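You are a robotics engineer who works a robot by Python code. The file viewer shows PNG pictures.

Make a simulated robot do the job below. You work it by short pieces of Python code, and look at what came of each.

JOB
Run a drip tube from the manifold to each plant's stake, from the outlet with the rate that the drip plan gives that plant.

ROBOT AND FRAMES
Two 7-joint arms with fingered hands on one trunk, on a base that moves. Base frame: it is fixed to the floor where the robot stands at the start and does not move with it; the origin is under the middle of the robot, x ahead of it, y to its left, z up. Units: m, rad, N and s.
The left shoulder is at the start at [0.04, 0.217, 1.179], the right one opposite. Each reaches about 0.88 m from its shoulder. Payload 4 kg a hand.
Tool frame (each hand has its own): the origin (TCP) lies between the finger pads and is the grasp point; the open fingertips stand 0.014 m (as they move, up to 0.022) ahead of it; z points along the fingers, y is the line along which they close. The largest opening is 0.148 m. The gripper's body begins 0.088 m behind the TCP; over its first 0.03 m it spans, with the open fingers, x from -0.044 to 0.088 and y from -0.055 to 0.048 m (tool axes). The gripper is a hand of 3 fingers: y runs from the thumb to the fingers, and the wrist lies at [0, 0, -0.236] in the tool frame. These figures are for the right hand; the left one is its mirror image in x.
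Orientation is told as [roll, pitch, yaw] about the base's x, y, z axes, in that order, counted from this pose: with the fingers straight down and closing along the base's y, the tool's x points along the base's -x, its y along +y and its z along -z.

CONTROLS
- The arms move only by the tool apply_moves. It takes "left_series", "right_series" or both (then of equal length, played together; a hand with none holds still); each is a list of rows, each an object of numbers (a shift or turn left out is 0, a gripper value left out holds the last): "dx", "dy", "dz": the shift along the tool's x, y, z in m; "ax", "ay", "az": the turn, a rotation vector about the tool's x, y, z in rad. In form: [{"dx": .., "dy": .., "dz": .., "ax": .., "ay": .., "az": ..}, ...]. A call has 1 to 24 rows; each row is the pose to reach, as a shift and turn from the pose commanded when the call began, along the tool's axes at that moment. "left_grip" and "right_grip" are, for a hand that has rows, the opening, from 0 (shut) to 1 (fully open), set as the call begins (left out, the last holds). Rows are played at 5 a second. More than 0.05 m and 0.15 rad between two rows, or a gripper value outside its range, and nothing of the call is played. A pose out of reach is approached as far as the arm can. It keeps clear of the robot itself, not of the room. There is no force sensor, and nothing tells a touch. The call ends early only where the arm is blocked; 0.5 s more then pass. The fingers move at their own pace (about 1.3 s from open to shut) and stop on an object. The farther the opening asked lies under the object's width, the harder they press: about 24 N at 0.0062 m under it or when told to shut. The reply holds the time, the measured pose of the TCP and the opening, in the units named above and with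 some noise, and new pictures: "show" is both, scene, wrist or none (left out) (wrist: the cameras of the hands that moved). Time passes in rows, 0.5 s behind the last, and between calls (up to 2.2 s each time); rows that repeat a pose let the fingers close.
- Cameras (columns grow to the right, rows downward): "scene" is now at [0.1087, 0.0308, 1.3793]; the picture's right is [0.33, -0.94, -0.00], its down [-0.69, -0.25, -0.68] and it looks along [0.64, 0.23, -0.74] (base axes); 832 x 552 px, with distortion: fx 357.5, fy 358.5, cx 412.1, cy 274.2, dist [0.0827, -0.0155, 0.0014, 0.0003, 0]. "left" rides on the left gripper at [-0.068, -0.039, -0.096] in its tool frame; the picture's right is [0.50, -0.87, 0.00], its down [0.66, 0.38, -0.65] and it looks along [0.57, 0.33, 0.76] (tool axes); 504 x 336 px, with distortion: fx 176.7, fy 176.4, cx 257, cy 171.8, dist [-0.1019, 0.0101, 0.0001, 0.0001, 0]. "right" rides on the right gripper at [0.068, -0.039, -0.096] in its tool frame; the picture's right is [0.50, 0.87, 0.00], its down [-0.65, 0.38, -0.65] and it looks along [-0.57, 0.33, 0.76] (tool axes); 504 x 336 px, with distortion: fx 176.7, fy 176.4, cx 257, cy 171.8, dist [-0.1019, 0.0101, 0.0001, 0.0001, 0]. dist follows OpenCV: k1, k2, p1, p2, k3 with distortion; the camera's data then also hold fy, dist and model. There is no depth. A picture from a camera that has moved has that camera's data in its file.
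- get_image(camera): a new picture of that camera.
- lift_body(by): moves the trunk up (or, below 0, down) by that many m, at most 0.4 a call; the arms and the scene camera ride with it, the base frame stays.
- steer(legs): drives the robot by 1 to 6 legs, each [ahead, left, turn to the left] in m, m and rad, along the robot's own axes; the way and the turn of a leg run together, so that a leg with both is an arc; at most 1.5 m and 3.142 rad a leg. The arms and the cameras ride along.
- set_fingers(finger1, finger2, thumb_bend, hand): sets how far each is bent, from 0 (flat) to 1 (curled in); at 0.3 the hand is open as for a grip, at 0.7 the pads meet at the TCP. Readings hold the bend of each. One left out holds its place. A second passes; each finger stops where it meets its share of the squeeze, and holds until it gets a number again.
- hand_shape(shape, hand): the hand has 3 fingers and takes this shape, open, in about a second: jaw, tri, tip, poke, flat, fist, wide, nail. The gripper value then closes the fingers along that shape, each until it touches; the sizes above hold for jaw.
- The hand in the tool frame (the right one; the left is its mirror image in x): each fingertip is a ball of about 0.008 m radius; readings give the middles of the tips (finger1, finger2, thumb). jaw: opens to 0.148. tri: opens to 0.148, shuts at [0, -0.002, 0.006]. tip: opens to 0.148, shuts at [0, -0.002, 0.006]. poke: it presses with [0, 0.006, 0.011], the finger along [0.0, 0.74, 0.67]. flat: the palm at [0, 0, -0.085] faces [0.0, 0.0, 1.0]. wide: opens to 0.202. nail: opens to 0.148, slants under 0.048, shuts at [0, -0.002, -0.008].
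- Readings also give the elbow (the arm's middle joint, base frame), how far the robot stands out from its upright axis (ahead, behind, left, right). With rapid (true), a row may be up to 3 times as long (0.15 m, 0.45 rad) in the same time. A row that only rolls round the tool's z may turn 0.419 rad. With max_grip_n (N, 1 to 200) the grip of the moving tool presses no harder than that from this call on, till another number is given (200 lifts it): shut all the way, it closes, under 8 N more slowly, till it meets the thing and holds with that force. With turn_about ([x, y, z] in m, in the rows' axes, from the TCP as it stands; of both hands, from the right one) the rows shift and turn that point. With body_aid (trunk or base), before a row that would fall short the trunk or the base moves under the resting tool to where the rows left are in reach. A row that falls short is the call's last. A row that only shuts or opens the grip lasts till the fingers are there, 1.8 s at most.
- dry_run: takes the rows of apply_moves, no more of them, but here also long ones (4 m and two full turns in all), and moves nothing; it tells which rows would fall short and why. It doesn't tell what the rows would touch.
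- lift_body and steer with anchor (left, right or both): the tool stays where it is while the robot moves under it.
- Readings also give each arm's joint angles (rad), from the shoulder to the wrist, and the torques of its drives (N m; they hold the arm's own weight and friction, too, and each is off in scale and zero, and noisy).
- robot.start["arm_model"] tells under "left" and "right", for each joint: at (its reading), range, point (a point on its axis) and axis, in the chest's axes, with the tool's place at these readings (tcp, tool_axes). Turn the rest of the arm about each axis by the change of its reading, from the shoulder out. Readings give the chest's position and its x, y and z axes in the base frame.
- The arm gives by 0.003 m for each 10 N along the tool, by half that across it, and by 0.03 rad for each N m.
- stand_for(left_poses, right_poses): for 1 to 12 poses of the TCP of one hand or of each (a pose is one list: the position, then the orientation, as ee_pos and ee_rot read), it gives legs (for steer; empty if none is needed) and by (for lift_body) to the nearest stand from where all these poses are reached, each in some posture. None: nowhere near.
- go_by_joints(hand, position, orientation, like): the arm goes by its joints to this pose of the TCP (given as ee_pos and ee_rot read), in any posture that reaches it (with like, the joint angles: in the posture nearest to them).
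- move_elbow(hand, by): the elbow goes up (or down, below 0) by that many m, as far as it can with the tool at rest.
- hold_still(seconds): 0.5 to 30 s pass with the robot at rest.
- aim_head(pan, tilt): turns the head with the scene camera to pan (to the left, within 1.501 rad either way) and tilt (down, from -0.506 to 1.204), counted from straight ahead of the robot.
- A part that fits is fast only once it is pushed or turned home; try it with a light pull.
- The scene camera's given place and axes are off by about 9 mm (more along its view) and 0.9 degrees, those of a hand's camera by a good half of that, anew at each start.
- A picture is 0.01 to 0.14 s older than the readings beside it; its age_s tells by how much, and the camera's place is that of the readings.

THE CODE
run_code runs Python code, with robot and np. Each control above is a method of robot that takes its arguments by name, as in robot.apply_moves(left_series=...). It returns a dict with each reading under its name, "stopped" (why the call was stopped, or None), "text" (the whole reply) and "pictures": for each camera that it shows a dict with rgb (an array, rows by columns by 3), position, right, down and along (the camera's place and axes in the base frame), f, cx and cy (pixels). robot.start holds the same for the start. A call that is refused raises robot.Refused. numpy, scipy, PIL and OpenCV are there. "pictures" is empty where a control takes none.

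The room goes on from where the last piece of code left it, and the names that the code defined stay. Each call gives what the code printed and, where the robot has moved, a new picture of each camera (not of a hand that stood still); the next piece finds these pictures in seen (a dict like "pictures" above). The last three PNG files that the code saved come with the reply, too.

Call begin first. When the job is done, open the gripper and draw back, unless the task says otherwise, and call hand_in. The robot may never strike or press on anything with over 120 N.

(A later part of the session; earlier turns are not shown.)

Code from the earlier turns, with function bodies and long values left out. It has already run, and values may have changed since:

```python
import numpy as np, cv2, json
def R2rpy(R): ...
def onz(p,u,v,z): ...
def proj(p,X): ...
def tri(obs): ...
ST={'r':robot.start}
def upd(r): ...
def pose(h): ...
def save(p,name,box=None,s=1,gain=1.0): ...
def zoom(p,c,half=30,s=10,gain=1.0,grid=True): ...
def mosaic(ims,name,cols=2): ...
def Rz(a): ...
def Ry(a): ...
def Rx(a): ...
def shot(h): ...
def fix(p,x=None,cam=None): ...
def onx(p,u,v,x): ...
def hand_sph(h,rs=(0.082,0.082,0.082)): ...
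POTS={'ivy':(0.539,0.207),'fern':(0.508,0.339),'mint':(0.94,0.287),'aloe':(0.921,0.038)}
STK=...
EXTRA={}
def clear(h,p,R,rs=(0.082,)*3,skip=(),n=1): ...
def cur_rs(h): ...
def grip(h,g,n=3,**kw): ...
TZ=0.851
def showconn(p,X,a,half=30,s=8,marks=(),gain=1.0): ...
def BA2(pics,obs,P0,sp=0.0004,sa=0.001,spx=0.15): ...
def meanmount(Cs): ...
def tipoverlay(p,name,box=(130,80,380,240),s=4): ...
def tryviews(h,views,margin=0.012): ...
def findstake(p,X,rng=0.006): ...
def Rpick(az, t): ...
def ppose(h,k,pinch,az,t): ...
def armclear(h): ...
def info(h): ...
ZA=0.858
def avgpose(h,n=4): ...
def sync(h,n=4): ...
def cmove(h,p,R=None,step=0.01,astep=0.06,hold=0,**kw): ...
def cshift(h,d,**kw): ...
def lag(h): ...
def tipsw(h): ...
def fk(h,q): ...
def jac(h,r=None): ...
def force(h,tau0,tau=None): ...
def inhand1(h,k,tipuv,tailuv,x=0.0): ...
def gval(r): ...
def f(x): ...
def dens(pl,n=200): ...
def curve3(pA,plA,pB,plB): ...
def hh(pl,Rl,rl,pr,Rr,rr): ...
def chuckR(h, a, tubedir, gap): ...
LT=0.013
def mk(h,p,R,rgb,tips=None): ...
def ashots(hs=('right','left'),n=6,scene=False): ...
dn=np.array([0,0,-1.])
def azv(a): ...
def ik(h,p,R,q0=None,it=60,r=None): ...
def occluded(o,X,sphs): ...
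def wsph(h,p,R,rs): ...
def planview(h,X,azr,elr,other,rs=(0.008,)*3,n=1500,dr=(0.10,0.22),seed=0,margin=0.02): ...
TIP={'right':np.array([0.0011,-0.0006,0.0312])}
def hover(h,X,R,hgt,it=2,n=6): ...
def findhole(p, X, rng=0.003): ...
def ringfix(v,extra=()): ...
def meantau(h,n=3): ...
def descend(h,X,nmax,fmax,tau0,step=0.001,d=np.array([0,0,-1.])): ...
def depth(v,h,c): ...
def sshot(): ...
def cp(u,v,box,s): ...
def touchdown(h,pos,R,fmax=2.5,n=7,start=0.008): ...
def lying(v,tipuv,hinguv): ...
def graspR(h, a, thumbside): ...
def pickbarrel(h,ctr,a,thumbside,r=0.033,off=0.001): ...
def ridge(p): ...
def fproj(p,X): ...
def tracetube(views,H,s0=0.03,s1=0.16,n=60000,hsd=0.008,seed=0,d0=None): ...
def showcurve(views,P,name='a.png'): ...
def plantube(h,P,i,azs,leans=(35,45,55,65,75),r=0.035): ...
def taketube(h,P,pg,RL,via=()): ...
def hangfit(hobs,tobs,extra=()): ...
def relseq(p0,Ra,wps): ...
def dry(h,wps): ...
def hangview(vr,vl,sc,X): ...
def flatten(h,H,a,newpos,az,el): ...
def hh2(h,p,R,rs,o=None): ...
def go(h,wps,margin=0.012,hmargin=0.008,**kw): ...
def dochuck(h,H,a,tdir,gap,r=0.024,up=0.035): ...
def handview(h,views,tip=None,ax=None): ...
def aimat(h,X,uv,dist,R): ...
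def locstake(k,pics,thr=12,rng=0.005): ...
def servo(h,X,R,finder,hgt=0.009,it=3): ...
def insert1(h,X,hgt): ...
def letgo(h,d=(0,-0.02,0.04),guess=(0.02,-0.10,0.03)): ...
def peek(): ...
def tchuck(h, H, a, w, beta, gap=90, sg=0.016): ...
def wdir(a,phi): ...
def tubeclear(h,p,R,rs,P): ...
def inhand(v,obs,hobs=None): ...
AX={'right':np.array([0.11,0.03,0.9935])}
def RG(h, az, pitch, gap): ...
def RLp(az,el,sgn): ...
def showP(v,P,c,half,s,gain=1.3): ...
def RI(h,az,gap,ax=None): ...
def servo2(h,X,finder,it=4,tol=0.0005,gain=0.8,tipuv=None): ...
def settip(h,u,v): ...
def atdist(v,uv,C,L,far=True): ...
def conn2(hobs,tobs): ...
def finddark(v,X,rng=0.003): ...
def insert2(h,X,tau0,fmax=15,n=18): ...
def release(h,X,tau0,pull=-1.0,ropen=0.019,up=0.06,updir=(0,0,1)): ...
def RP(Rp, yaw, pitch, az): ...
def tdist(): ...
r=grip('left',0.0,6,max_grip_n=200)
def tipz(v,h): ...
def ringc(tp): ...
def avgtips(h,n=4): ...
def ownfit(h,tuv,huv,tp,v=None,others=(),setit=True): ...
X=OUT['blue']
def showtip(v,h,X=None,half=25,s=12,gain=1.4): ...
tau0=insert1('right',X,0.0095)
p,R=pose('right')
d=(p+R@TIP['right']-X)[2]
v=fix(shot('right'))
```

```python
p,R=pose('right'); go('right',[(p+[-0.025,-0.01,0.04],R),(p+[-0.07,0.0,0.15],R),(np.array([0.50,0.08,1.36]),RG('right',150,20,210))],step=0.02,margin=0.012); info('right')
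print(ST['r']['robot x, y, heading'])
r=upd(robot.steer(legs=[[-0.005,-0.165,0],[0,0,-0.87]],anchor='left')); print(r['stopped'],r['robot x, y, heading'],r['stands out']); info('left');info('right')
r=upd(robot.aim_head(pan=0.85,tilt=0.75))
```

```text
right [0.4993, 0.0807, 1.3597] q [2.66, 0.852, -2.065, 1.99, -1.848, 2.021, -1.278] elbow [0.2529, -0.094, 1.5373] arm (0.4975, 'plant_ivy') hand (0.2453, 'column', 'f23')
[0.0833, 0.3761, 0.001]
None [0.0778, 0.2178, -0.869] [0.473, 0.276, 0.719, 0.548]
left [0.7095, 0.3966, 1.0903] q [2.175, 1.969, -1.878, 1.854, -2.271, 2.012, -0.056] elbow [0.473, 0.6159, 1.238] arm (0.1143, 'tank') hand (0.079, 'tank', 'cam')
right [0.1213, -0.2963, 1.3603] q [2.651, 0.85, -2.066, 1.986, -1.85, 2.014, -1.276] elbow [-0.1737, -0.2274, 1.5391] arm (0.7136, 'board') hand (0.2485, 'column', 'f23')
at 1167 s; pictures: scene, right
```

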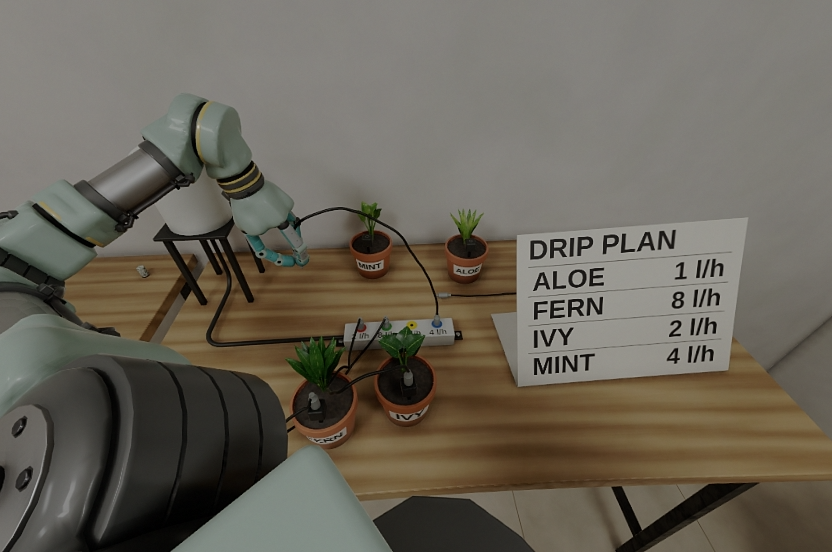

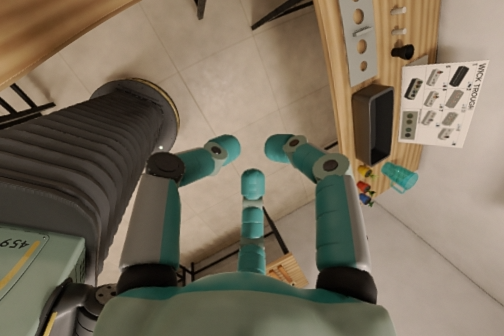

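```python
upd(robot.lift_body(by=-0.07,anchor='left'))
X=STK['mint']; print(X,POTS['mint'])
for az in (-80,-65,-50,-35):
    R=RI('left',az,210); p=X-[0,0,0.013]-R@TIP['left']; q,e,el=ik('left',p,R); print(az,clear('left',p,R,(0.012,)*3,skip=('stake_mint',),n=2),clear('left',p,R,(0.02,)*3,skip=('stake_mint',)),np.round(q,2),round(e,4))
RV=RI('left',-60,210)
go('left',[(np.array([0.80,0.34,1.13]),RV),(X+[-0.01,0,0.08]-RV@TIP['left'],RV)],step=0.015); info('left')
vl,sc=ashots(('left',),3,scene=True)
mosaic([zoom(vl,proj(vl,X),40,8,1.3)[0],zoom(sc,proj(sc,X),20,16,1.5)[0]],'a.png',2)
```

```text
[0.9075 0.29   0.985 ] (0.94, 0.287)
-80 [(-0.009, 'plant_mint', 'th4'), (0.043, 'pot_mint', 'f19')] (-0.0088, 'plant_mint', 'th4') [ 1.77  1.1  -2.18  0.56 -1.45  1.63 -0.6 ] 0.0001
-65 [(-0.009, 'plant_mint', 'th4'), (0.043, 'pot_mint', 'f19')] (-0.0088, 'plant_mint', 'th4') [ 1.85  1.16 -2.21  0.73 -1.5   1.52 -0.2 ] 0.0
-50 [(-0.0062, 'plant_mint', 'th4'), (0.043, 'pot_mint', 'f19')] (-0.0088, 'plant_mint', 'th4') [ 1.91  1.2  -2.24  0.85 -1.56  1.45  0.18] 0.0005
-35 [(0.0, 'plant_mint', 'th4'), (0.043, 'pot_mint', 'f19')] (-0.0034, 'plant_mint', 'th4') [ 1.95  1.21 -2.27  0.93 -1.62  1.4   0.54] 0.0005
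left [0.8957, 0.2895, 1.0989] q [1.953, 1.232, -1.815, 0.855, -2.054, 1.913, -0.131] elbow [0.6117, 0.4351, 1.2816] arm (0.1061, 'wall') hand (0.0546, 'plant_mint', 'th9')
at 1175 s; pictures: scene, right, left, a.png
```

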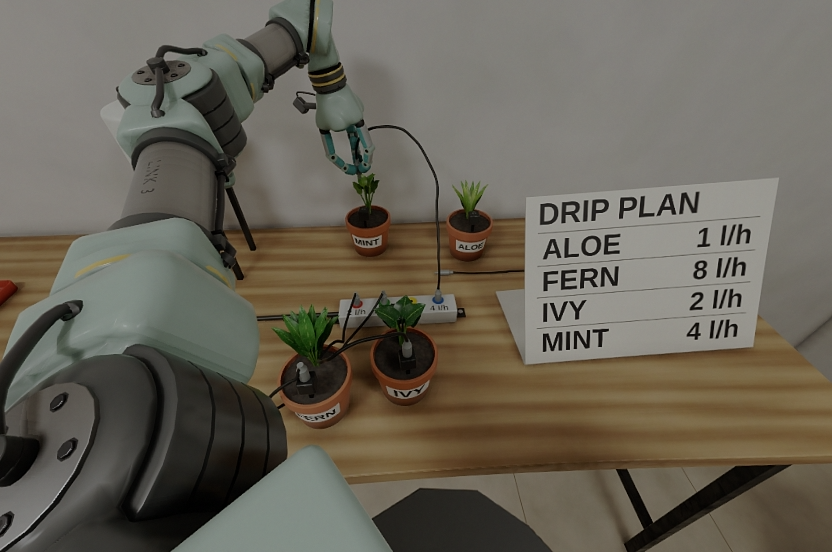

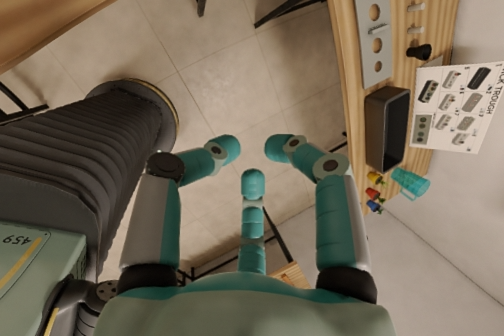

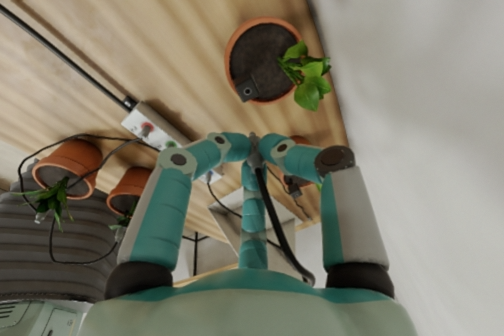

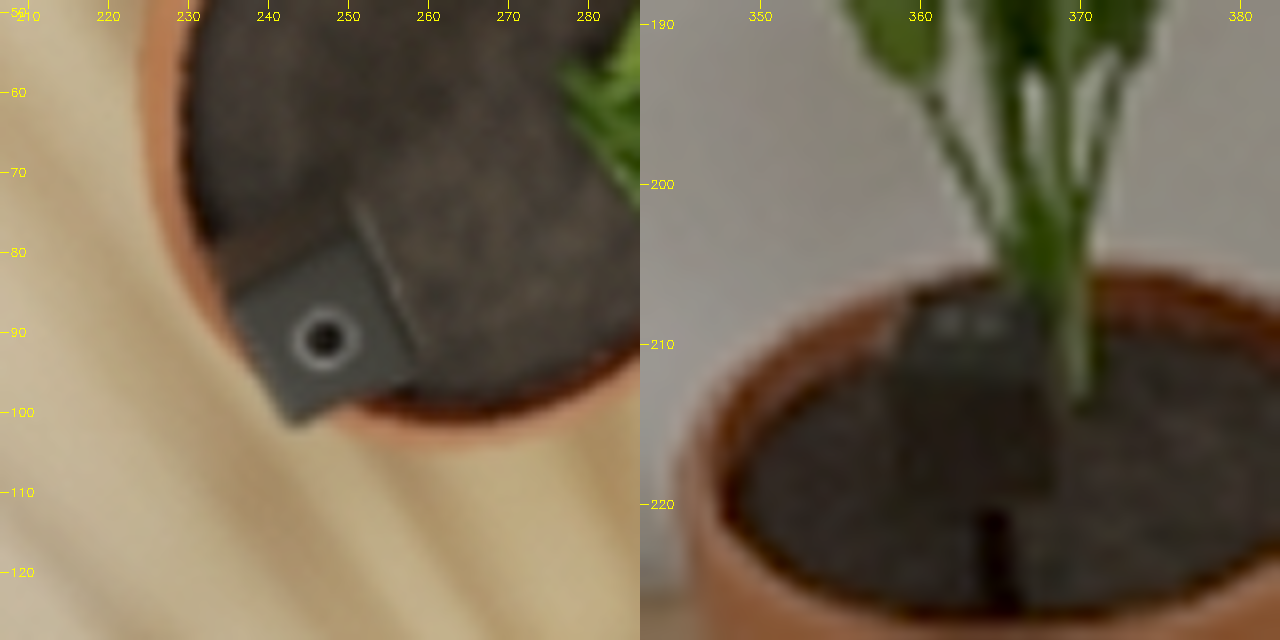

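```python
print(tri([(vl,247.2,90.8),(sc,363,208.6)]), onz(vl,247.2,90.8,0.9876))
STK['mint']=onz(vl,247.2,90.8,0.9876); X=STK['mint']
for z in (1.02,1.04,1.06):
    print(z,[np.round((onz(vl,u,v,z)-X)[:2]*1000) for u,v in ((294,97),(313,111),(283,60),(302,42),(330,62),(300,80))])
print(onx(sc,366,174,0.96)); save(vl,'l.png',(210,10,350,130),6,1.2); save(sc,'s.png',(335,150,405,260),7,1.4)
```

```text
(array([0.9066, 0.2893, 0.9864]), [array([-0.3, -0.3]), array([ 0.2, -0.1])]) [0.9069 0.2894 0.9876]
1.02 [array([ 41., -19.]), array([ 54., -47.]), array([46., 20.]), array([66., 25.]), array([85., -5.]), array([53., -6.])]
1.04 [array([39., -7.]), array([ 51., -31.]), array([43., 27.]), array([61., 32.]), array([78.,  5.]), array([49.,  5.])]
1.06 [array([37.,  5.]), array([ 47., -16.]), array([40., 35.]), array([56., 38.]), array([70., 16.]), array([46., 15.])]
[0.96   0.2806 1.0436]
at 1175 s; pictures: l.png, s.png
```

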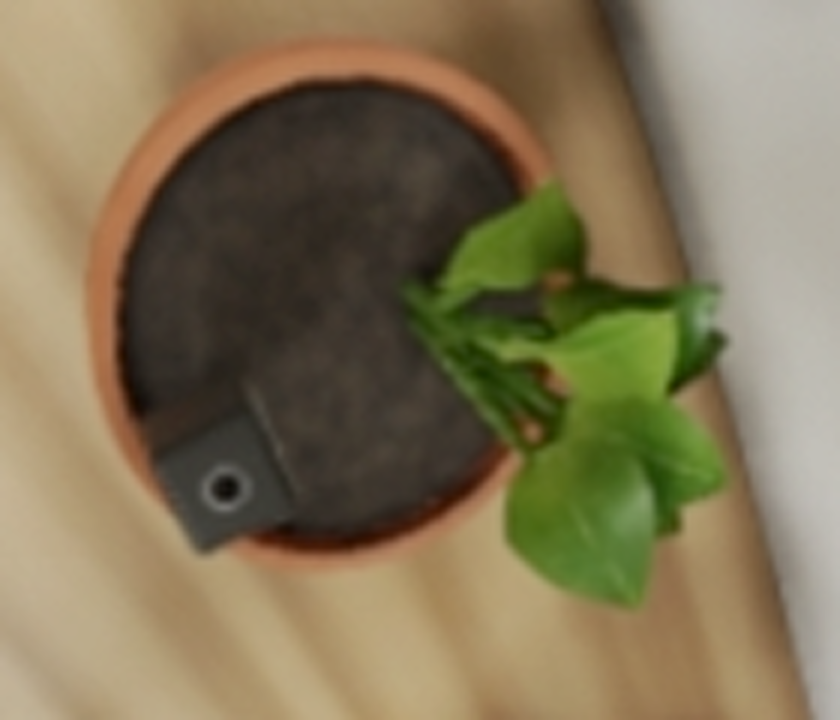

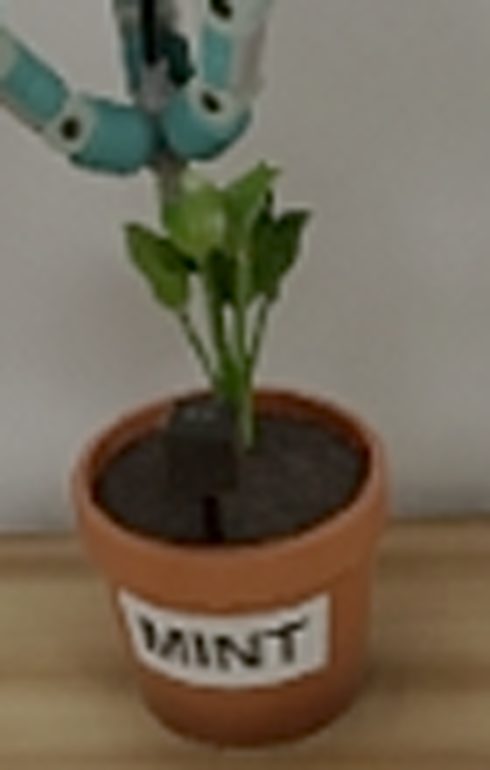

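```python
RV=RI('left',-30,210)
go('left',[(X+[0,0,0.06]-RV@TIP['left'],RV),(X+[0,0,0.018]-RV@TIP['left'],RV)],step=0.012,margin=0.0); info('left')
v,=ashots(('left',),2); mosaic([showtip(v,'left',X,25,12,1.3)],'a.png',1); TL=avgtips('left',3)
```

```text
left [0.9033, 0.2886, 1.0383] q [1.763, 1.278, -1.728, 0.991, -2.058, 1.707, 0.576] elbow [0.6124, 0.4436, 1.256] arm (0.1154, 'wall') hand (0.0165, 'plant_mint', 'th8')
at 1180 s; pictures: scene, left, a.png
```

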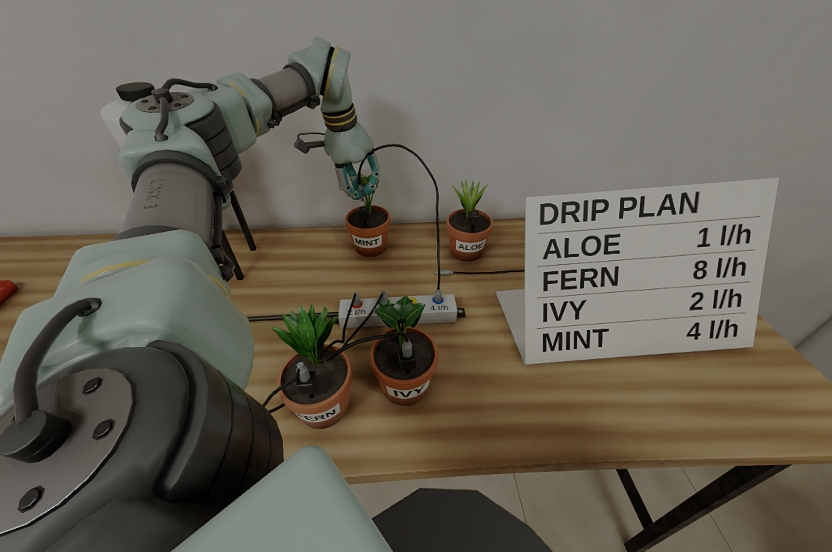

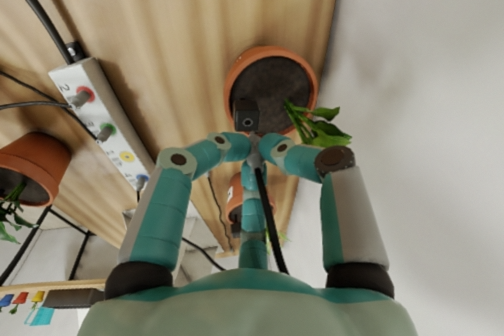

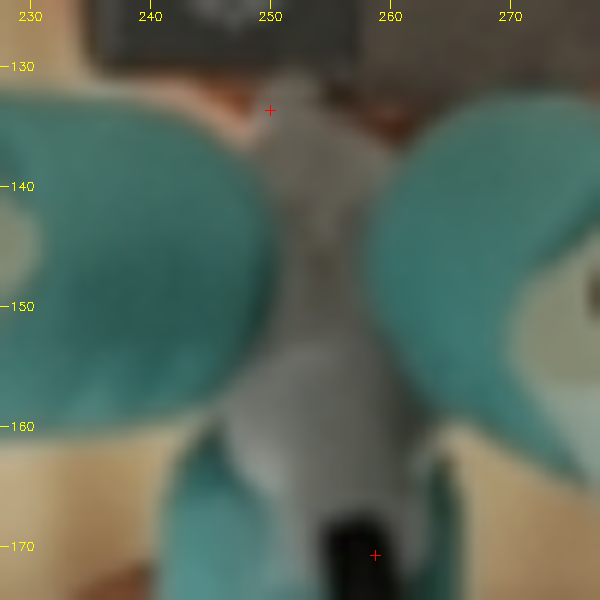

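```python
ownfit('left',(251.7,132.8),(257.2,170.3),TL)
sc=sshot(); save(sc,'s.png',(310,110,430,230),7,1.5)
```

```text
left tip [-4.4 -0.8 32.3] ax [-0.153  0.032  0.988] 9.0 ring [-0.3 -1.3  5. ] res [-0.1  0.  -0.2  0.   0.2 -0.5]
at 1180 s; pictures: s.png
```

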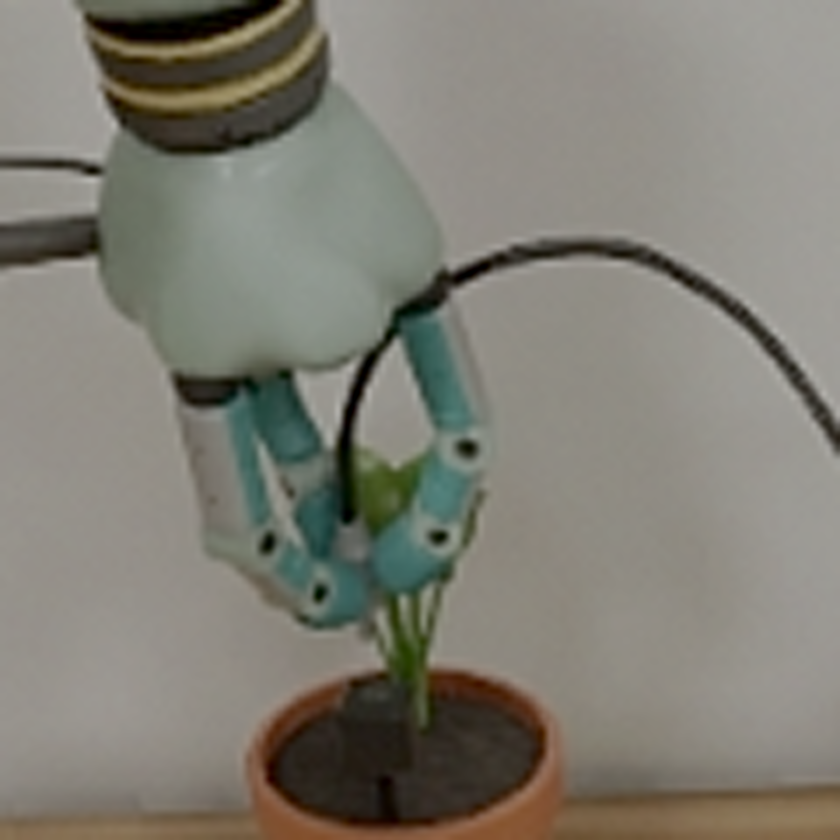

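```python
RV=RI('left',-30,210)
sync('left',2); cmove('left',X+[0,0,0.011]-RV@TIP['left'],RV)
v,im,e=servo2('left',X,lambda v:findstake(v,X,0.004)[0],it=5,gain=0.7)
sc=sshot(); Xt=v['tcp']+v['Rt']@(TIP['left']-AX['left']*LT)
mosaic([im,showconn(sc,Xt,dn,15,16,gain=1.5,marks=[X])],'a.png',2)
```

```text
tip-hole mm [ 1.66 -0.14 10.16] hole-map [-0.8  0.2  0. ]
tip-hole mm [ 0.79  1.16 10.32] hole-map [-1.8  0.4  0. ]
tip-hole mm [-0.57  0.32 11.09] hole-map [-0.2 -0.4  0. ]
tip-hole mm [-0.64  0.32 11.09] hole-map [-0.2 -0.4  0. ]
tip-hole mm [ 0.36  0.62 11.56] hole-map [-0.8 -0.4  0. ]
at 1193 s; pictures: scene, left, a.png
```

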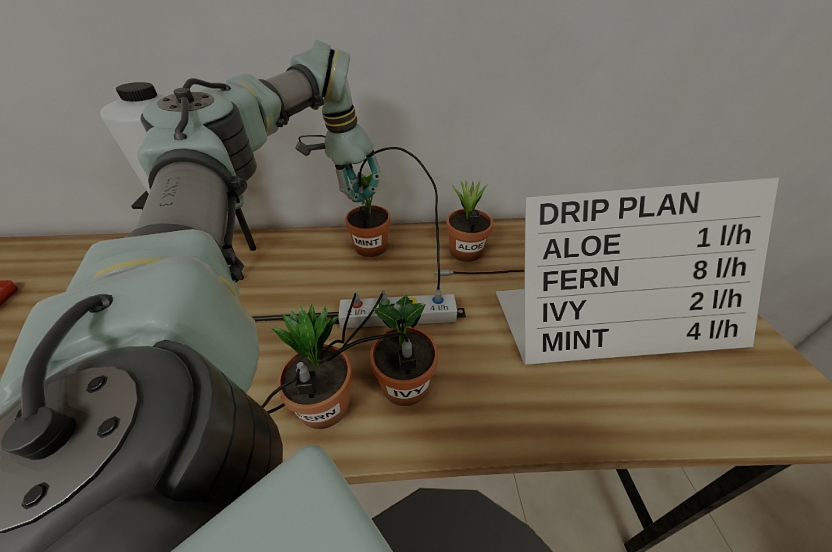

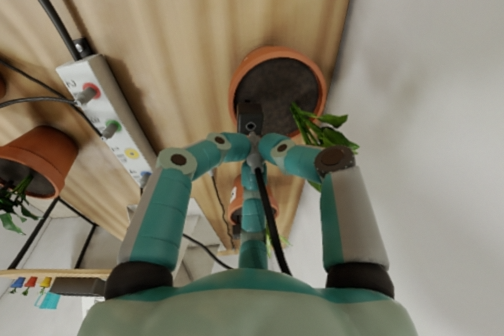

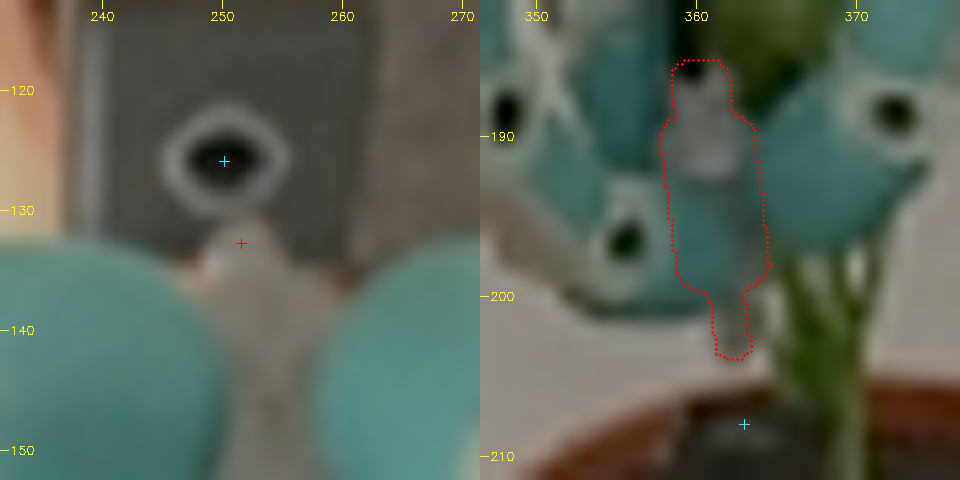

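```python
cshift('left',[-0.0002,-0.0003,0])
tau0=insert1('left',X,0.0112)
p,R=pose('left'); d=(p+R@TIP['left']-X)[2]; print(d)
if d<-0.0035: insert2('left',X,tau0)
v=fix(shot('left')); sc=sshot(); mosaic([zoom(v,(253,143),20,12,1.6)[0],zoom(sc,proj(sc,X),20,12,1.6)[0]],'a.png',2)
```

```text
0 tip [ 0.3 -1.5  2.1] cmd 2.0 F [ 0.  -0.1  0.4]
1 tip [ 1.2 -0.5  0.4] cmd 1.0 F [ 0.2 -0.2 -0. ]
2 tip [-0.1 -0.2 -0.1] cmd 0.0 F [ 0.1 -0.2  0.1]
3 tip [-1.  -0.4 -0.6] cmd -1.0 F [ 0.4 -0.4 -0.4]
4 tip [ 0.   0.1 -1. ] cmd -2.0 F [-0.8 -0.4  1. ]
5 tip [ 0.3 -1.6 -3.4] cmd -3.0 F [-0.2 -0.6  0.7]
6 tip [-0.3  1.2 -4. ] cmd -4.0 F [ 0.1 -1.5  1.3]
7 tip [-0.2  0.1 -4.2] cmd -5.0 F [ 0.2 -0.9  2.8]
8 tip [-0.3 -0.1 -6.8] cmd -6.0 F [-0.8 -0.6  2.1]
9 tip [-0.7  0.2 -7. ] cmd -7.0 F [-0.1 -1.6  2.5]
10 tip [-0.3  0.1 -6.1] cmd -8.0 F [-0.8 -1.3  3.3]
-0.006106069459735131
0 tip [-0.7  0.2 -6.3] F [ 0.1 -1.9  3.1]
1 tip [-0.6 -0.3 -8. ] F [-0.5 -1.2  5.2]
2 tip [-0.4  1.1 -9.4] F [-1.1 -1.1  6.8]
3 tip [-0.4  1.1 -9.4] F [-0.7 -1.6  6.1]
4 tip [-0.7 -0.2 -9.8] F [-0.4 -1.3  7.4]
5 tip [ -0.1   0.2 -11.5] F [-0.3 -1.9  6.3]
6 tip [  0.1   0.4 -12.2] F [-0.2 -1.8  5.2]
7 tip [  0.   -1.  -13.1] F [-0.3 -1.9  6. ]
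8 tip [ -0.1  -0.9 -13.4] F [-0.1 -1.7  7.2]
9 tip [ -0.1  -1.3 -13.6] F [ 0.1 -1.8  8.8]
10 tip [ -1.5   0.  -13.5] F [ 0.5 -1.4 11.4]
11 tip [ -1.6   0.1 -13.5] F [ 0.6 -1.9 11. ]
12 tip [ -1.5   0.2 -13.7] F [ 1.4 -1.8 14.3]
13 tip [ -1.6   0.1 -13.9] F [ 1.6 -1.5 16.6]
at 1218 s; pictures: scene, left, a.png
```

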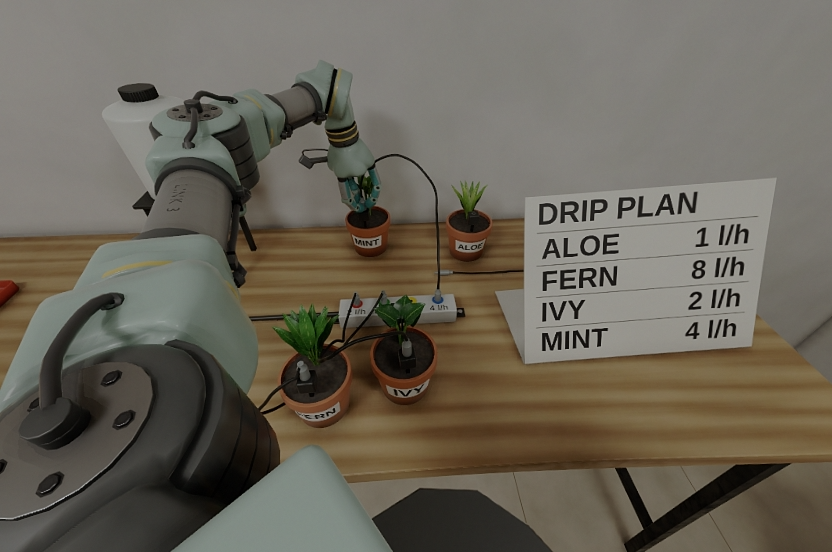

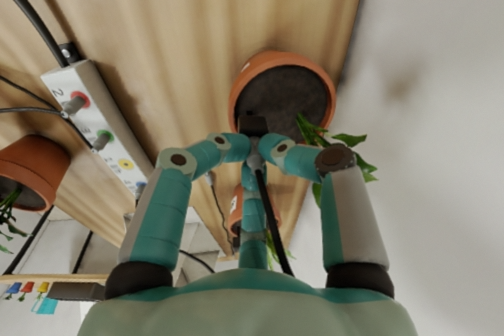

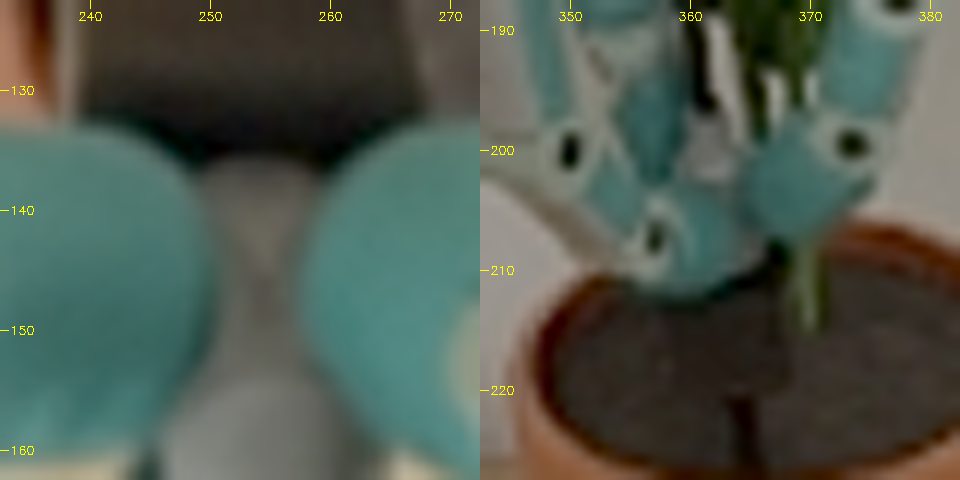

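```python
release('left',X,tau0,pull=-0.6,up=0.06,updir=(-0.12,0.0,1))
EXTRA['plug_mint']=(X[:2],0.008,X[2],X[2]+0.04)
```

```text
tip [  0.2   1.3 -13.7] F [ 0.3 -1.9  7.5]
tip [  0.3   1.4 -13.7] F [ 0.  -1.9  6. ]
tip [  0.3   1.5 -13.6] F [-0.2 -2.1  3.9]
tip [ -1.1   0.8 -14.2] F [-0.9 -2.5  2.3]
tip [ -0.9   0.6 -14. ] F [-1.9 -1.1  0. ]
tip [  0.    1.2 -13.5] F [-1.9 -0.3 -2.2]
eased [[-0.0117, 0.0054, 0.0048], [0.0102, 0.006, 0.0049], [0.0003, -0.014, 0.0049]]
open [[-0.0169, 0.0089, 0.0051], [0.0163, 0.0085, 0.0048], [-0.0007, -0.0197, 0.0053]]
at 1238 s; pictures: scene, left, a.png
```

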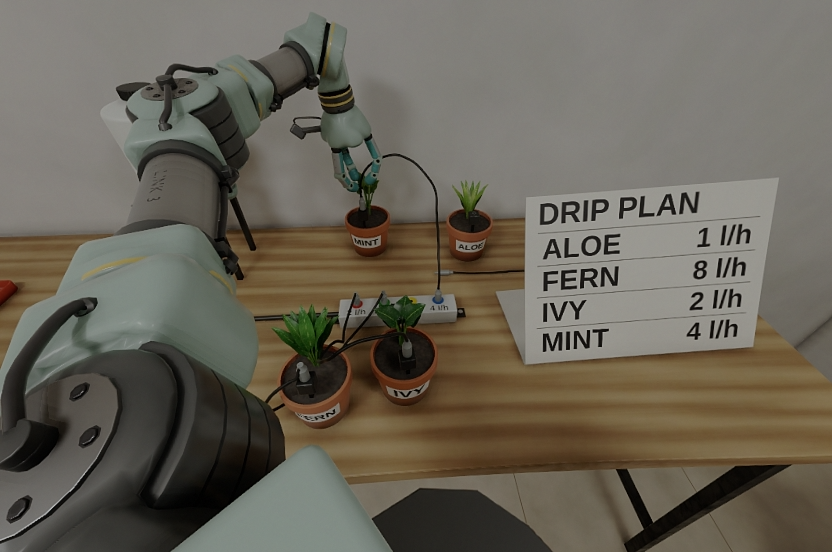

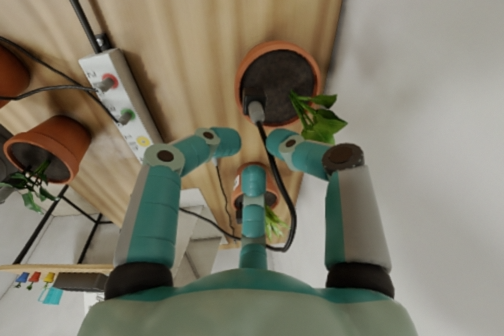

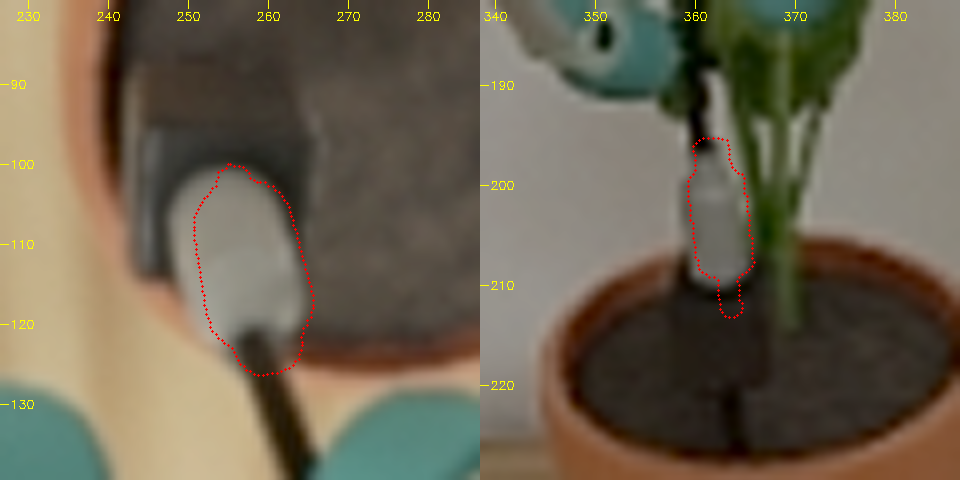

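```python
p,R=pose('left'); go('left',[(p+[-0.025,0.015,0.02],R),(p+[-0.06,0.06,0.08],R),(p+[-0.14,0.08,0.15],R)],step=0.012); info('left')
vl,sc=ashots(('left',),2,scene=True); save(sc,'s.png',(320,120,560,360),4,1.4); save(vl,'l.png',None,2,1.1)
```

```text
Traceback (most recent call last):
  File "code170", line 1, in <module>
    p,R=pose('left'); go('left',[(p+[-0.025,0.015,0.02],R),(p+[-0.06,0.06,0.08],R),(p+[-0.14,0.08,0.15],R)],step=0.012); info('left')
                      ~~^^^^^^^^^^^^^^^^^^^^^^^^^^^^^^^^^^^^^^^^^^^^^^^^^^^^^^^^^^^^^^^^^^^^^^^^^^^^^^^^^^^^^^^^^^^^^^^
  File "code83", line 11, in go
    return _go(h,wps,margin,**kw)
  File "code19", line 10, in go
    if not t.startswith('every row'): raise RuntimeError(t.split('\n')[0])
                                      ^^^^^^^^^^^^^^^^^^^^^^^^^^^^^^^^^^^^
RuntimeError: left hand would fall short: row 3 (row 3: joint 5, 6 at its end (1 is at the shoulder); short by 0.01 m and 0.0 rad; another posture of the arm reaches the last pose; with body_aid the robot looks for a place from which the rows are in reach)
at 1238 s; pictures: scene
```

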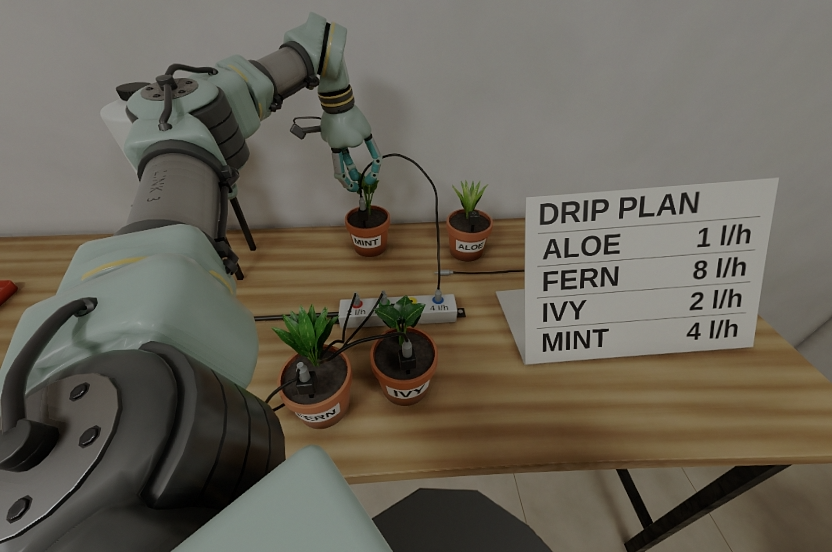

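```python
p,R=pose('left'); go('left',[(p+[-0.025,0.015,0.02],Ry(-5)@R),(p+[-0.06,0.06,0.07],Ry(-20)@R),(p+[-0.12,0.08,0.12],Ry(-30)@R)],step=0.012); info('left')
vl,sc=ashots(('left',),2,scene=True); save(sc,'s.png',(320,120,560,360),4,1.4); save(vl,'l.png',None,2,1.1)
```

```text
left [0.7769, 0.369, 1.186] q [2.051, 1.775, -1.414, 2.0, -2.649, 2.169, 0.681] elbow [0.5163, 0.5891, 1.2139] arm (0.1958, 'tank') hand (0.1184, 'tank', 'cam')
at 1243 s; pictures: scene, left, s.png, l.png
```

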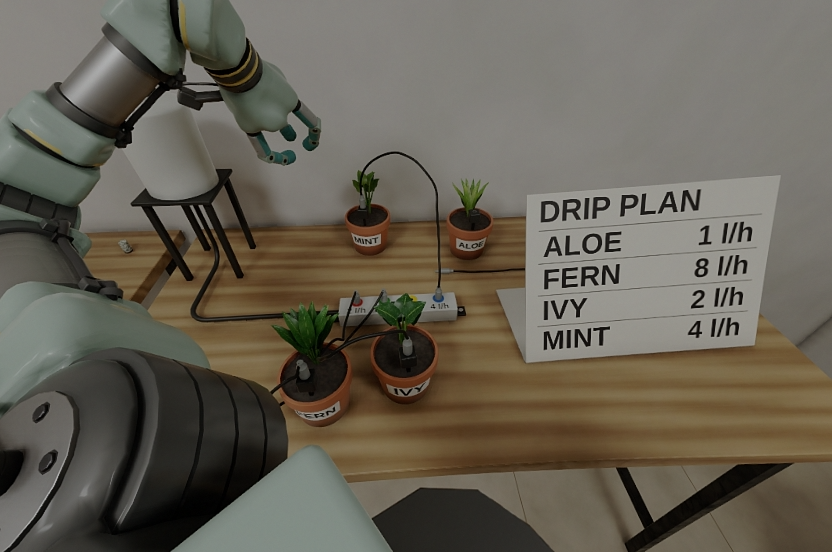

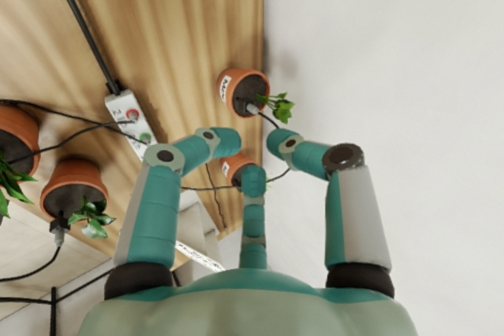

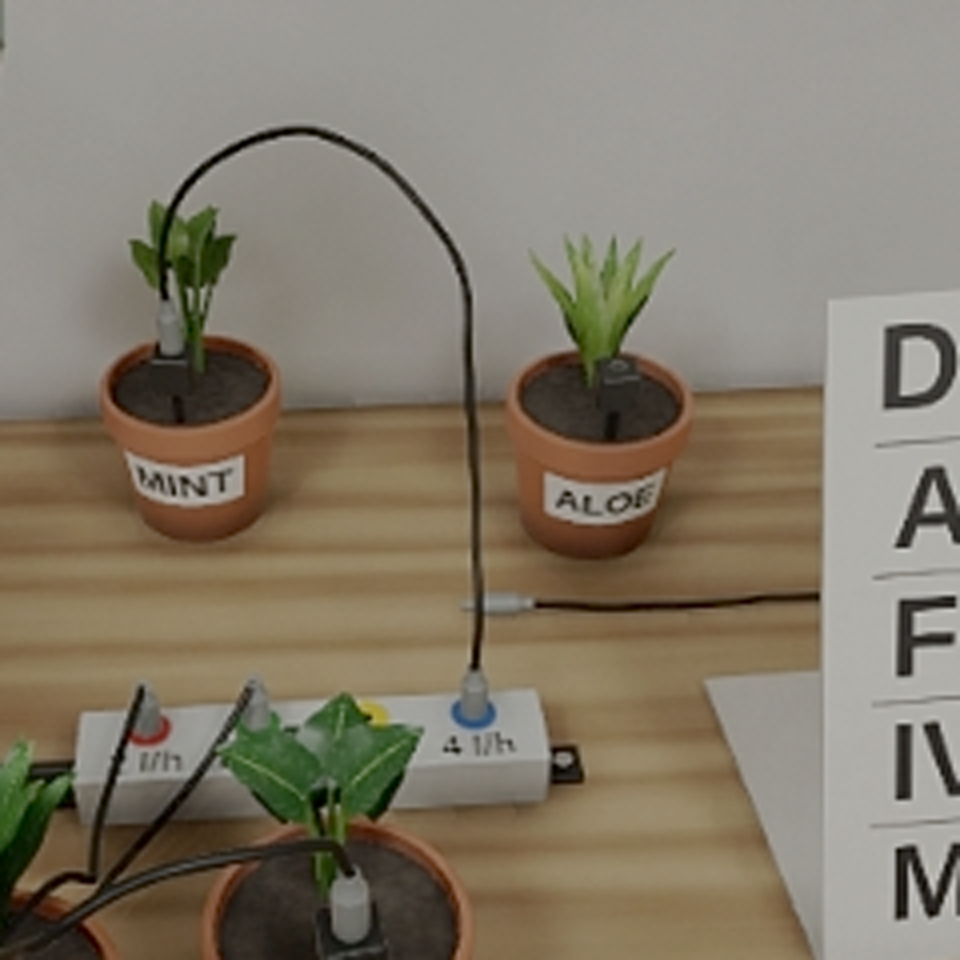

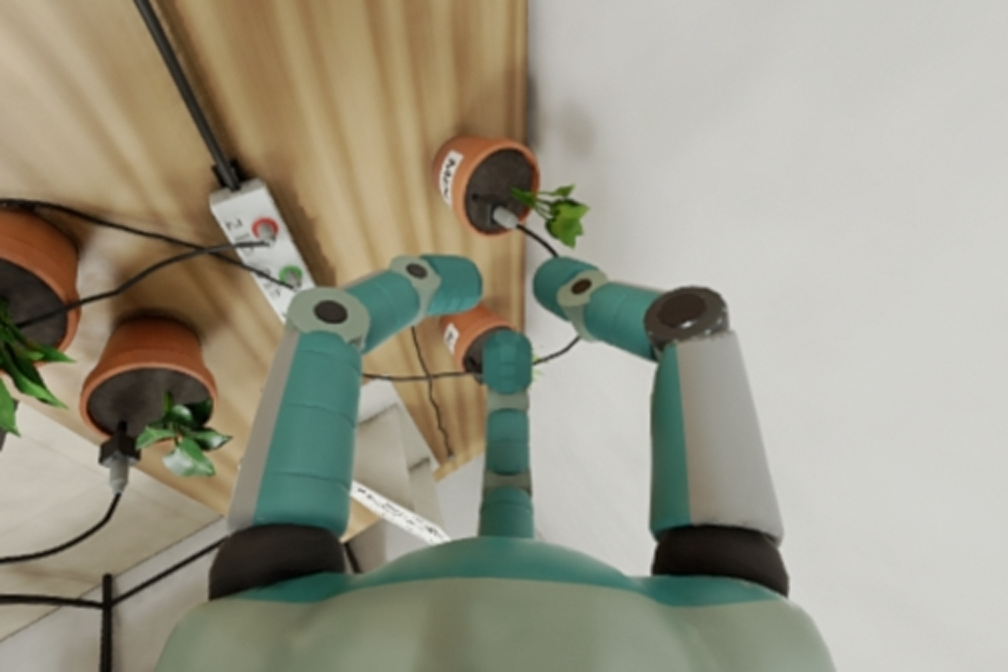

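```python
poly=np.array([(475,668),(478,560),(472,420),(468,290),(440,225),(400,180),(350,143),(300,130),(245,143),(200,175),(170,220),(163,260),(165,295)])/4+[320,120]-0.4
pl=np.concatenate([np.linspace(poly[i],poly[i+1],15) for i in range(len(poly)-1)])
for u,w in [(365,376),(420,378),(470,376),(540,361),(578,338),(556,256),(520,226)]:
    best=min(((np.abs(np.array(e)).sum(),X_) for X_,e in (tri([(vl,u/2-.25,w/2-.25),(sc,*q)]) for q in pl)),key=lambda x:x[0]); print((u,w),np.round(best[0],1),best[1])
Dg=onz(sc,446,271,ZA); print(Dg,onz(sc,435.5,271.3,ZA),onz(sc,453.2,270.8,ZA)); print('aloe',onz(sc,474.6,211.6,0.9876),STK['aloe'],POTS['aloe'])
for yaw in (0,10,20):
    R=Rz(yaw)@graspR('left',np.array([0,1.,0]),np.array([1.,0,0])); pos=np.array([0.827,0.102,TZ+0.0155]); print(yaw,clear('left',pos,R,(0.022,)*3,skip=('table',),n=3))
```

```text
(365, 376) 0.9 [0.7289 0.1292 0.959 ]
(420, 378) 0.4 [0.7821 0.1291 1.0002]
(470, 376) 0.0 [0.8317 0.1281 1.0301]
(540, 361) 0.1 [0.9009 0.1492 1.0725]
(578, 338) 0.3 [0.9323 0.1866 1.0936]
(556, 256) 0.3 [0.9136 0.2806 1.0662]
(520, 226) 0.0 [0.9072 0.2912 1.0199]
[0.8232 0.101  0.858 ] [0.8231 0.1258 0.858 ] [0.8233 0.0839 0.858 ]
aloe [0.8734 0.0398 0.9876] [0.888 0.036 0.985] (0.921, 0.038)
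0 [(0.01, 'pot_aloe', 'th3'), (0.0309, 'stake_aloe', 'body-0.12'), (0.0549, 'pot_mint', 'cam')]
10 [(0.0179, 'pot_aloe', 'th3'), (0.0309, 'stake_aloe', 'body-0.12'), (0.0576, 'pot_mint', 'cam')]
20 [(0.0263, 'pot_aloe', 'th2'), (0.0309, 'stake_aloe', 'body-0.12'), (0.0533, 'manifold', 'f13')]
at 1243 s; pictures: none, as the robot has not moved
```

```python
ARC=np.array([[0.7092,0.1301,0.92],[0.7289,0.1292,0.959],[0.7821,0.1291,1.0],[0.8317,0.1281,1.03],[0.9009,0.1492,1.0725],[0.9323,0.1866,1.0936],[0.932,0.24,1.10],[0.9136,0.2806,1.0662],[0.9072,0.2912,1.02]])
ARCd=np.concatenate([np.linspace(ARC[i],ARC[i+1],8) for i in range(len(ARC)-1)])
def arcclear(h,p,R,rs=None):
    S,N=hand_sph(h,rs or cur_rs(h)); P=p+S[:,:3]@R.T; D=np.linalg.norm(P[:,None]-ARCd[None],axis=2).min(1)-S[:,3]-0.002; i=D.argmin(); return round(float(D[i]),4),N[i]
def steerw(dx,dy,dpsi=0,**kw):
    b=ST['r']['robot x, y, heading']; c,s=np.cos(b[2]),np.sin(b[2]); legs=[]
    if abs(dx)+abs(dy)>0: legs.append([dx*c+dy*s,-dx*s+dy*c,0])
    if dpsi: legs.append([0,0,dpsi])
    r=upd(robot.steer(legs=legs,**kw)); print(r['stopped'],r['robot x, y, heading']); return r
upd(robot.lift_body(by=0.06,anchor='left'))
steerw(0,-0.15)
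Rd=Rz(-15)@graspR('left',np.array([0,1.,0]),np.array([-1.,0,0])); print(np.degrees(R2rpy(Rd)))
pos=np.array([0.823,0.102,TZ+0.0155]); print(ik('left',pos,Rd),clear('left',pos,Rd,(0.022,)*3,skip=('table',),n=3),arcclear('left',pos,Rd,(0.022,)*3))
grip('left',gval(0.023),2,max_grip_n=200); info('left')
p,R=pose('left')
wps=[(np.array([0.79,0.14,1.18]),Ry(-20)@Rz(50)@Rd),(np.array([0.81,0.075,1.12]),Ry(-5)@Rd)]
print([ (arcclear('left',*w),clear('left',*w)) for w in wps]); print(dry('left',wps)[:300])
```

```text
None [0.0769, 0.0643, -0.866]
[   0.    0. -105.]
(array([ 1.0705,  1.1147, -1.4344,  0.9935, -1.9837,  1.4101,  2.972 ]), np.float64(0.07224671594719068), array([0.6119, 0.252 , 1.2065])) [(0.019, 'pot_aloe', 'f13'), (0.0287, 'stake_aloe', 'palm'), (0.0397, 'manifold', 'th3')] (-0.0132, 'body-0.14')
left [0.7759, 0.2199, 1.1854] q [2.066, 1.864, -1.613, 2.072, -2.597, 1.934, 0.85] elbow [0.4972, 0.4601, 1.2534] arm (0.1658, 'plant_fern') hand (0.1726, 'plant_ivy', 'f13')
[((0.1302, 'f19'), (0.0976, 'board', 'th9')), ((0.0784, 'f29'), (0.0809, 'board', 'cam'))]
every row is in reach
left fingertips at the last pose, as now bent (base frame): [[0.816, 0.053, 1.114], [0.827, 0.092, 1.115], [0.789, 0.082, 1.112]]
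at 1248 s; pictures: scene, right, left
```

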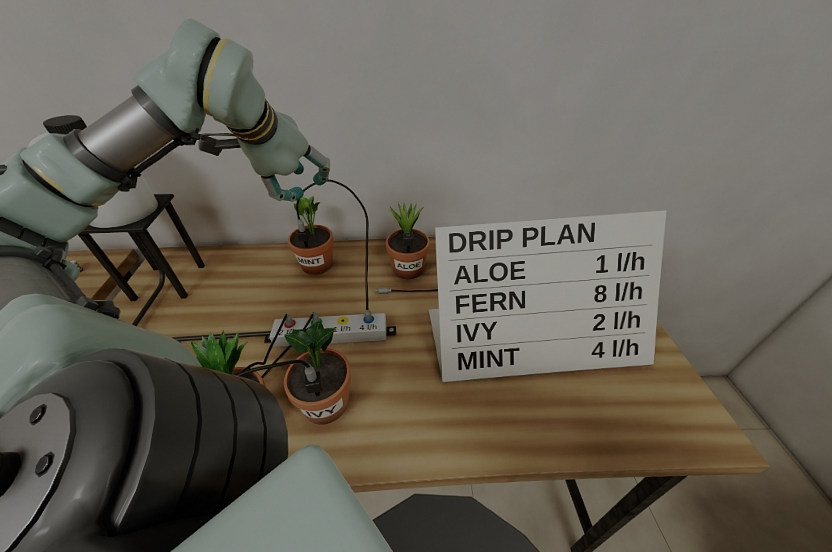

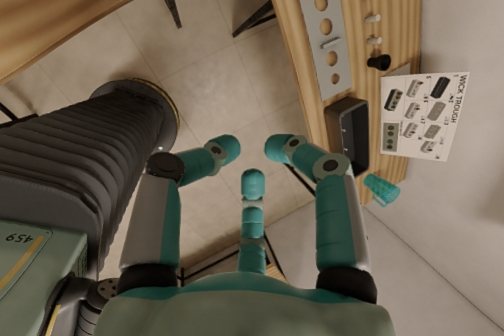

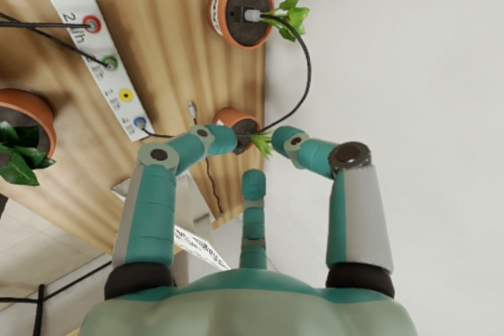

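```python
for dy in (0,-0.06,-0.12,-0.18):
  rr=dict(ST['r']); rr['chest position']=np.array(ST['r']['chest position'])+[0,dy,0]
  for yw in (-15,-8):
    Rd=Rz(yw)@graspR('left',np.array([0,1.,0]),np.array([-1.,0,0]))
    for q0 in ([1.7,1.2,-1.9,1.0,-1.8,1.5,2.5],[1.9,1.0,-2.3,1.0,-1.3,1.4,2.5]):
        q,e,el=ik('left',pos,Rd,q0=q0,r=rr); print(dy,yw,np.round(q,2),round(e,4),el)
```

```text
0 -15 [ 0.85  1.08 -1.    1.   -2.26  1.59  2.97] 0.0488 [0.6028 0.2568 1.1766]
0 -15 [ 1.63  0.99 -2.54  1.01 -1.13  0.95  2.97] 0.0847 [0.6297 0.2013 1.2805]
0 -8 [ 0.7   1.01 -0.64  1.   -2.54  1.76  2.97] 0.052 [0.5926 0.2531 1.1481]
0 -8 [ 1.66  0.98 -2.54  1.04 -1.12  0.91  2.97] 0.1371 [0.6299 0.1995 1.2871]
-0.06 -15 [ 1.1   1.23 -1.58  1.03 -1.84  1.31  2.97] 0.0574 [0.6061 0.2292 1.2237]
-0.06 -15 [ 1.64  1.11 -2.54  1.04 -1.19  0.96  2.97] 0.0567 [0.6235 0.1874 1.2789]
-0.06 -8 [ 0.89  1.22 -1.23  1.03 -2.02  1.42  2.97] 0.083 [0.5998 0.2349 1.2045]
-0.06 -8 [ 1.66  1.11 -2.54  1.05 -1.18  0.94  2.97] 0.1009 [0.6238 0.1859 1.2824]
-0.12 -15 [ 1.28  1.31 -1.93  1.02 -1.59  1.17  2.97] 0.0286 [0.6014 0.1923 1.2461]
-0.12 -15 [ 1.63  1.22 -2.54  1.02 -1.21  0.98  2.97] 0.0183 [0.6132 0.1666 1.2749]
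-0.12 -8 [ 1.25  1.31 -1.88  1.02 -1.61  1.18  2.97] 0.0648 [0.6007 0.1934 1.2442]
-0.12 -8 [ 1.64  1.22 -2.54  1.03 -1.2   0.97  2.97] 0.0577 [0.6137 0.1653 1.2767]
-0.18 -15 [ 1.27  1.37 -1.99  0.96 -1.47  1.13  2.91] 0.0001 [0.592  0.1547 1.2502]
-0.18 -15 [ 1.6   1.31 -2.53  0.96 -1.18  1.    2.87] 0.0001 [0.602  0.1364 1.2696]
-0.18 -8 [ 1.3   1.37 -2.04  0.96 -1.45  1.12  2.97] 0.0181 [0.5928 0.1533 1.2518]
-0.18 -8 [ 1.6   1.31 -2.54  0.96 -1.17  1.    2.97] 0.0062 [0.6024 0.1356 1.2702]
at 1248 s; pictures: none, as the robot has not moved
```

```python
for dy in (0,0.06,0.12):
  rr=dict(ST['r']); rr['chest position']=np.array(ST['r']['chest position'])+[0,dy,-0.05]
  for yw in (-15,-8,0):
    Rd=Rz(yw)@graspR('left',np.array([0,1.,0]),np.array([-1.,0,0]))
    for q0 in ([1.7,1.2,-1.9,1.0,-1.8,1.5,-2.5],):
        q,e,el=ik('left',pos,Rd,q0=q0,r=rr); print(dy,yw,np.round(q,2),round(e,4),el,clear('left',pos,Rd,(0.022,)*3,skip=('table',)))
vl,sc=ashots(('left',),2,scene=True)
mosaic([zoom(vl,(222,120),45,8,1.3)[0],zoom(sc,(400,260),45,8,1.5)[0]],'a.png',2)
```

```text
0 -15 [ 1.52  1.16 -2.03  1.11 -1.71  1.31 -2.97] 0.0095 [0.6212 0.2557 1.2193] (0.019, 'pot_aloe', 'f13')
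0 -8 [ 1.48  1.17 -1.96  1.11 -1.75  1.34 -2.89] 0.0 [0.6204 0.258  1.2148] (0.0135, 'pot_aloe', 'f13')
0 0 [ 1.48  1.17 -1.96  1.11 -1.76  1.34 -2.75] 0.0 [0.6203 0.2582 1.2144] (0.008, 'pot_aloe', 'f13')
0.06 -15 [ 1.48  1.03 -1.96  1.03 -1.74  1.36 -2.96] 0.0 [0.6278 0.2701 1.2103] (0.019, 'pot_aloe', 'f13')
0.06 -8 [ 1.47  1.03 -1.96  1.03 -1.74  1.36 -2.84] 0.0 [0.6278 0.2702 1.2101] (0.0135, 'pot_aloe', 'f13')
0.06 0 [ 1.47  1.03 -1.95  1.03 -1.75  1.36 -2.7 ] 0.0 [0.6277 0.2704 1.2098] (0.008, 'pot_aloe', 'f13')
0.12 -15 [ 1.46  0.88 -1.95  0.89 -1.72  1.39 -2.96] 0.0001 [0.6281 0.275  1.2031] (0.019, 'pot_aloe', 'f13')
0.12 -8 [ 1.46  0.88 -1.95  0.89 -1.71  1.39 -2.84] 0.0001 [0.6281 0.275  1.2032] (0.0135, 'pot_aloe', 'f13')
0.12 0 [ 1.46  0.88 -1.94  0.89 -1.72  1.39 -2.7 ] 0.0001 [0.6281 0.2752 1.2028] (0.008, 'pot_aloe', 'f13')
at 1249 s; pictures: scene, a.png
```

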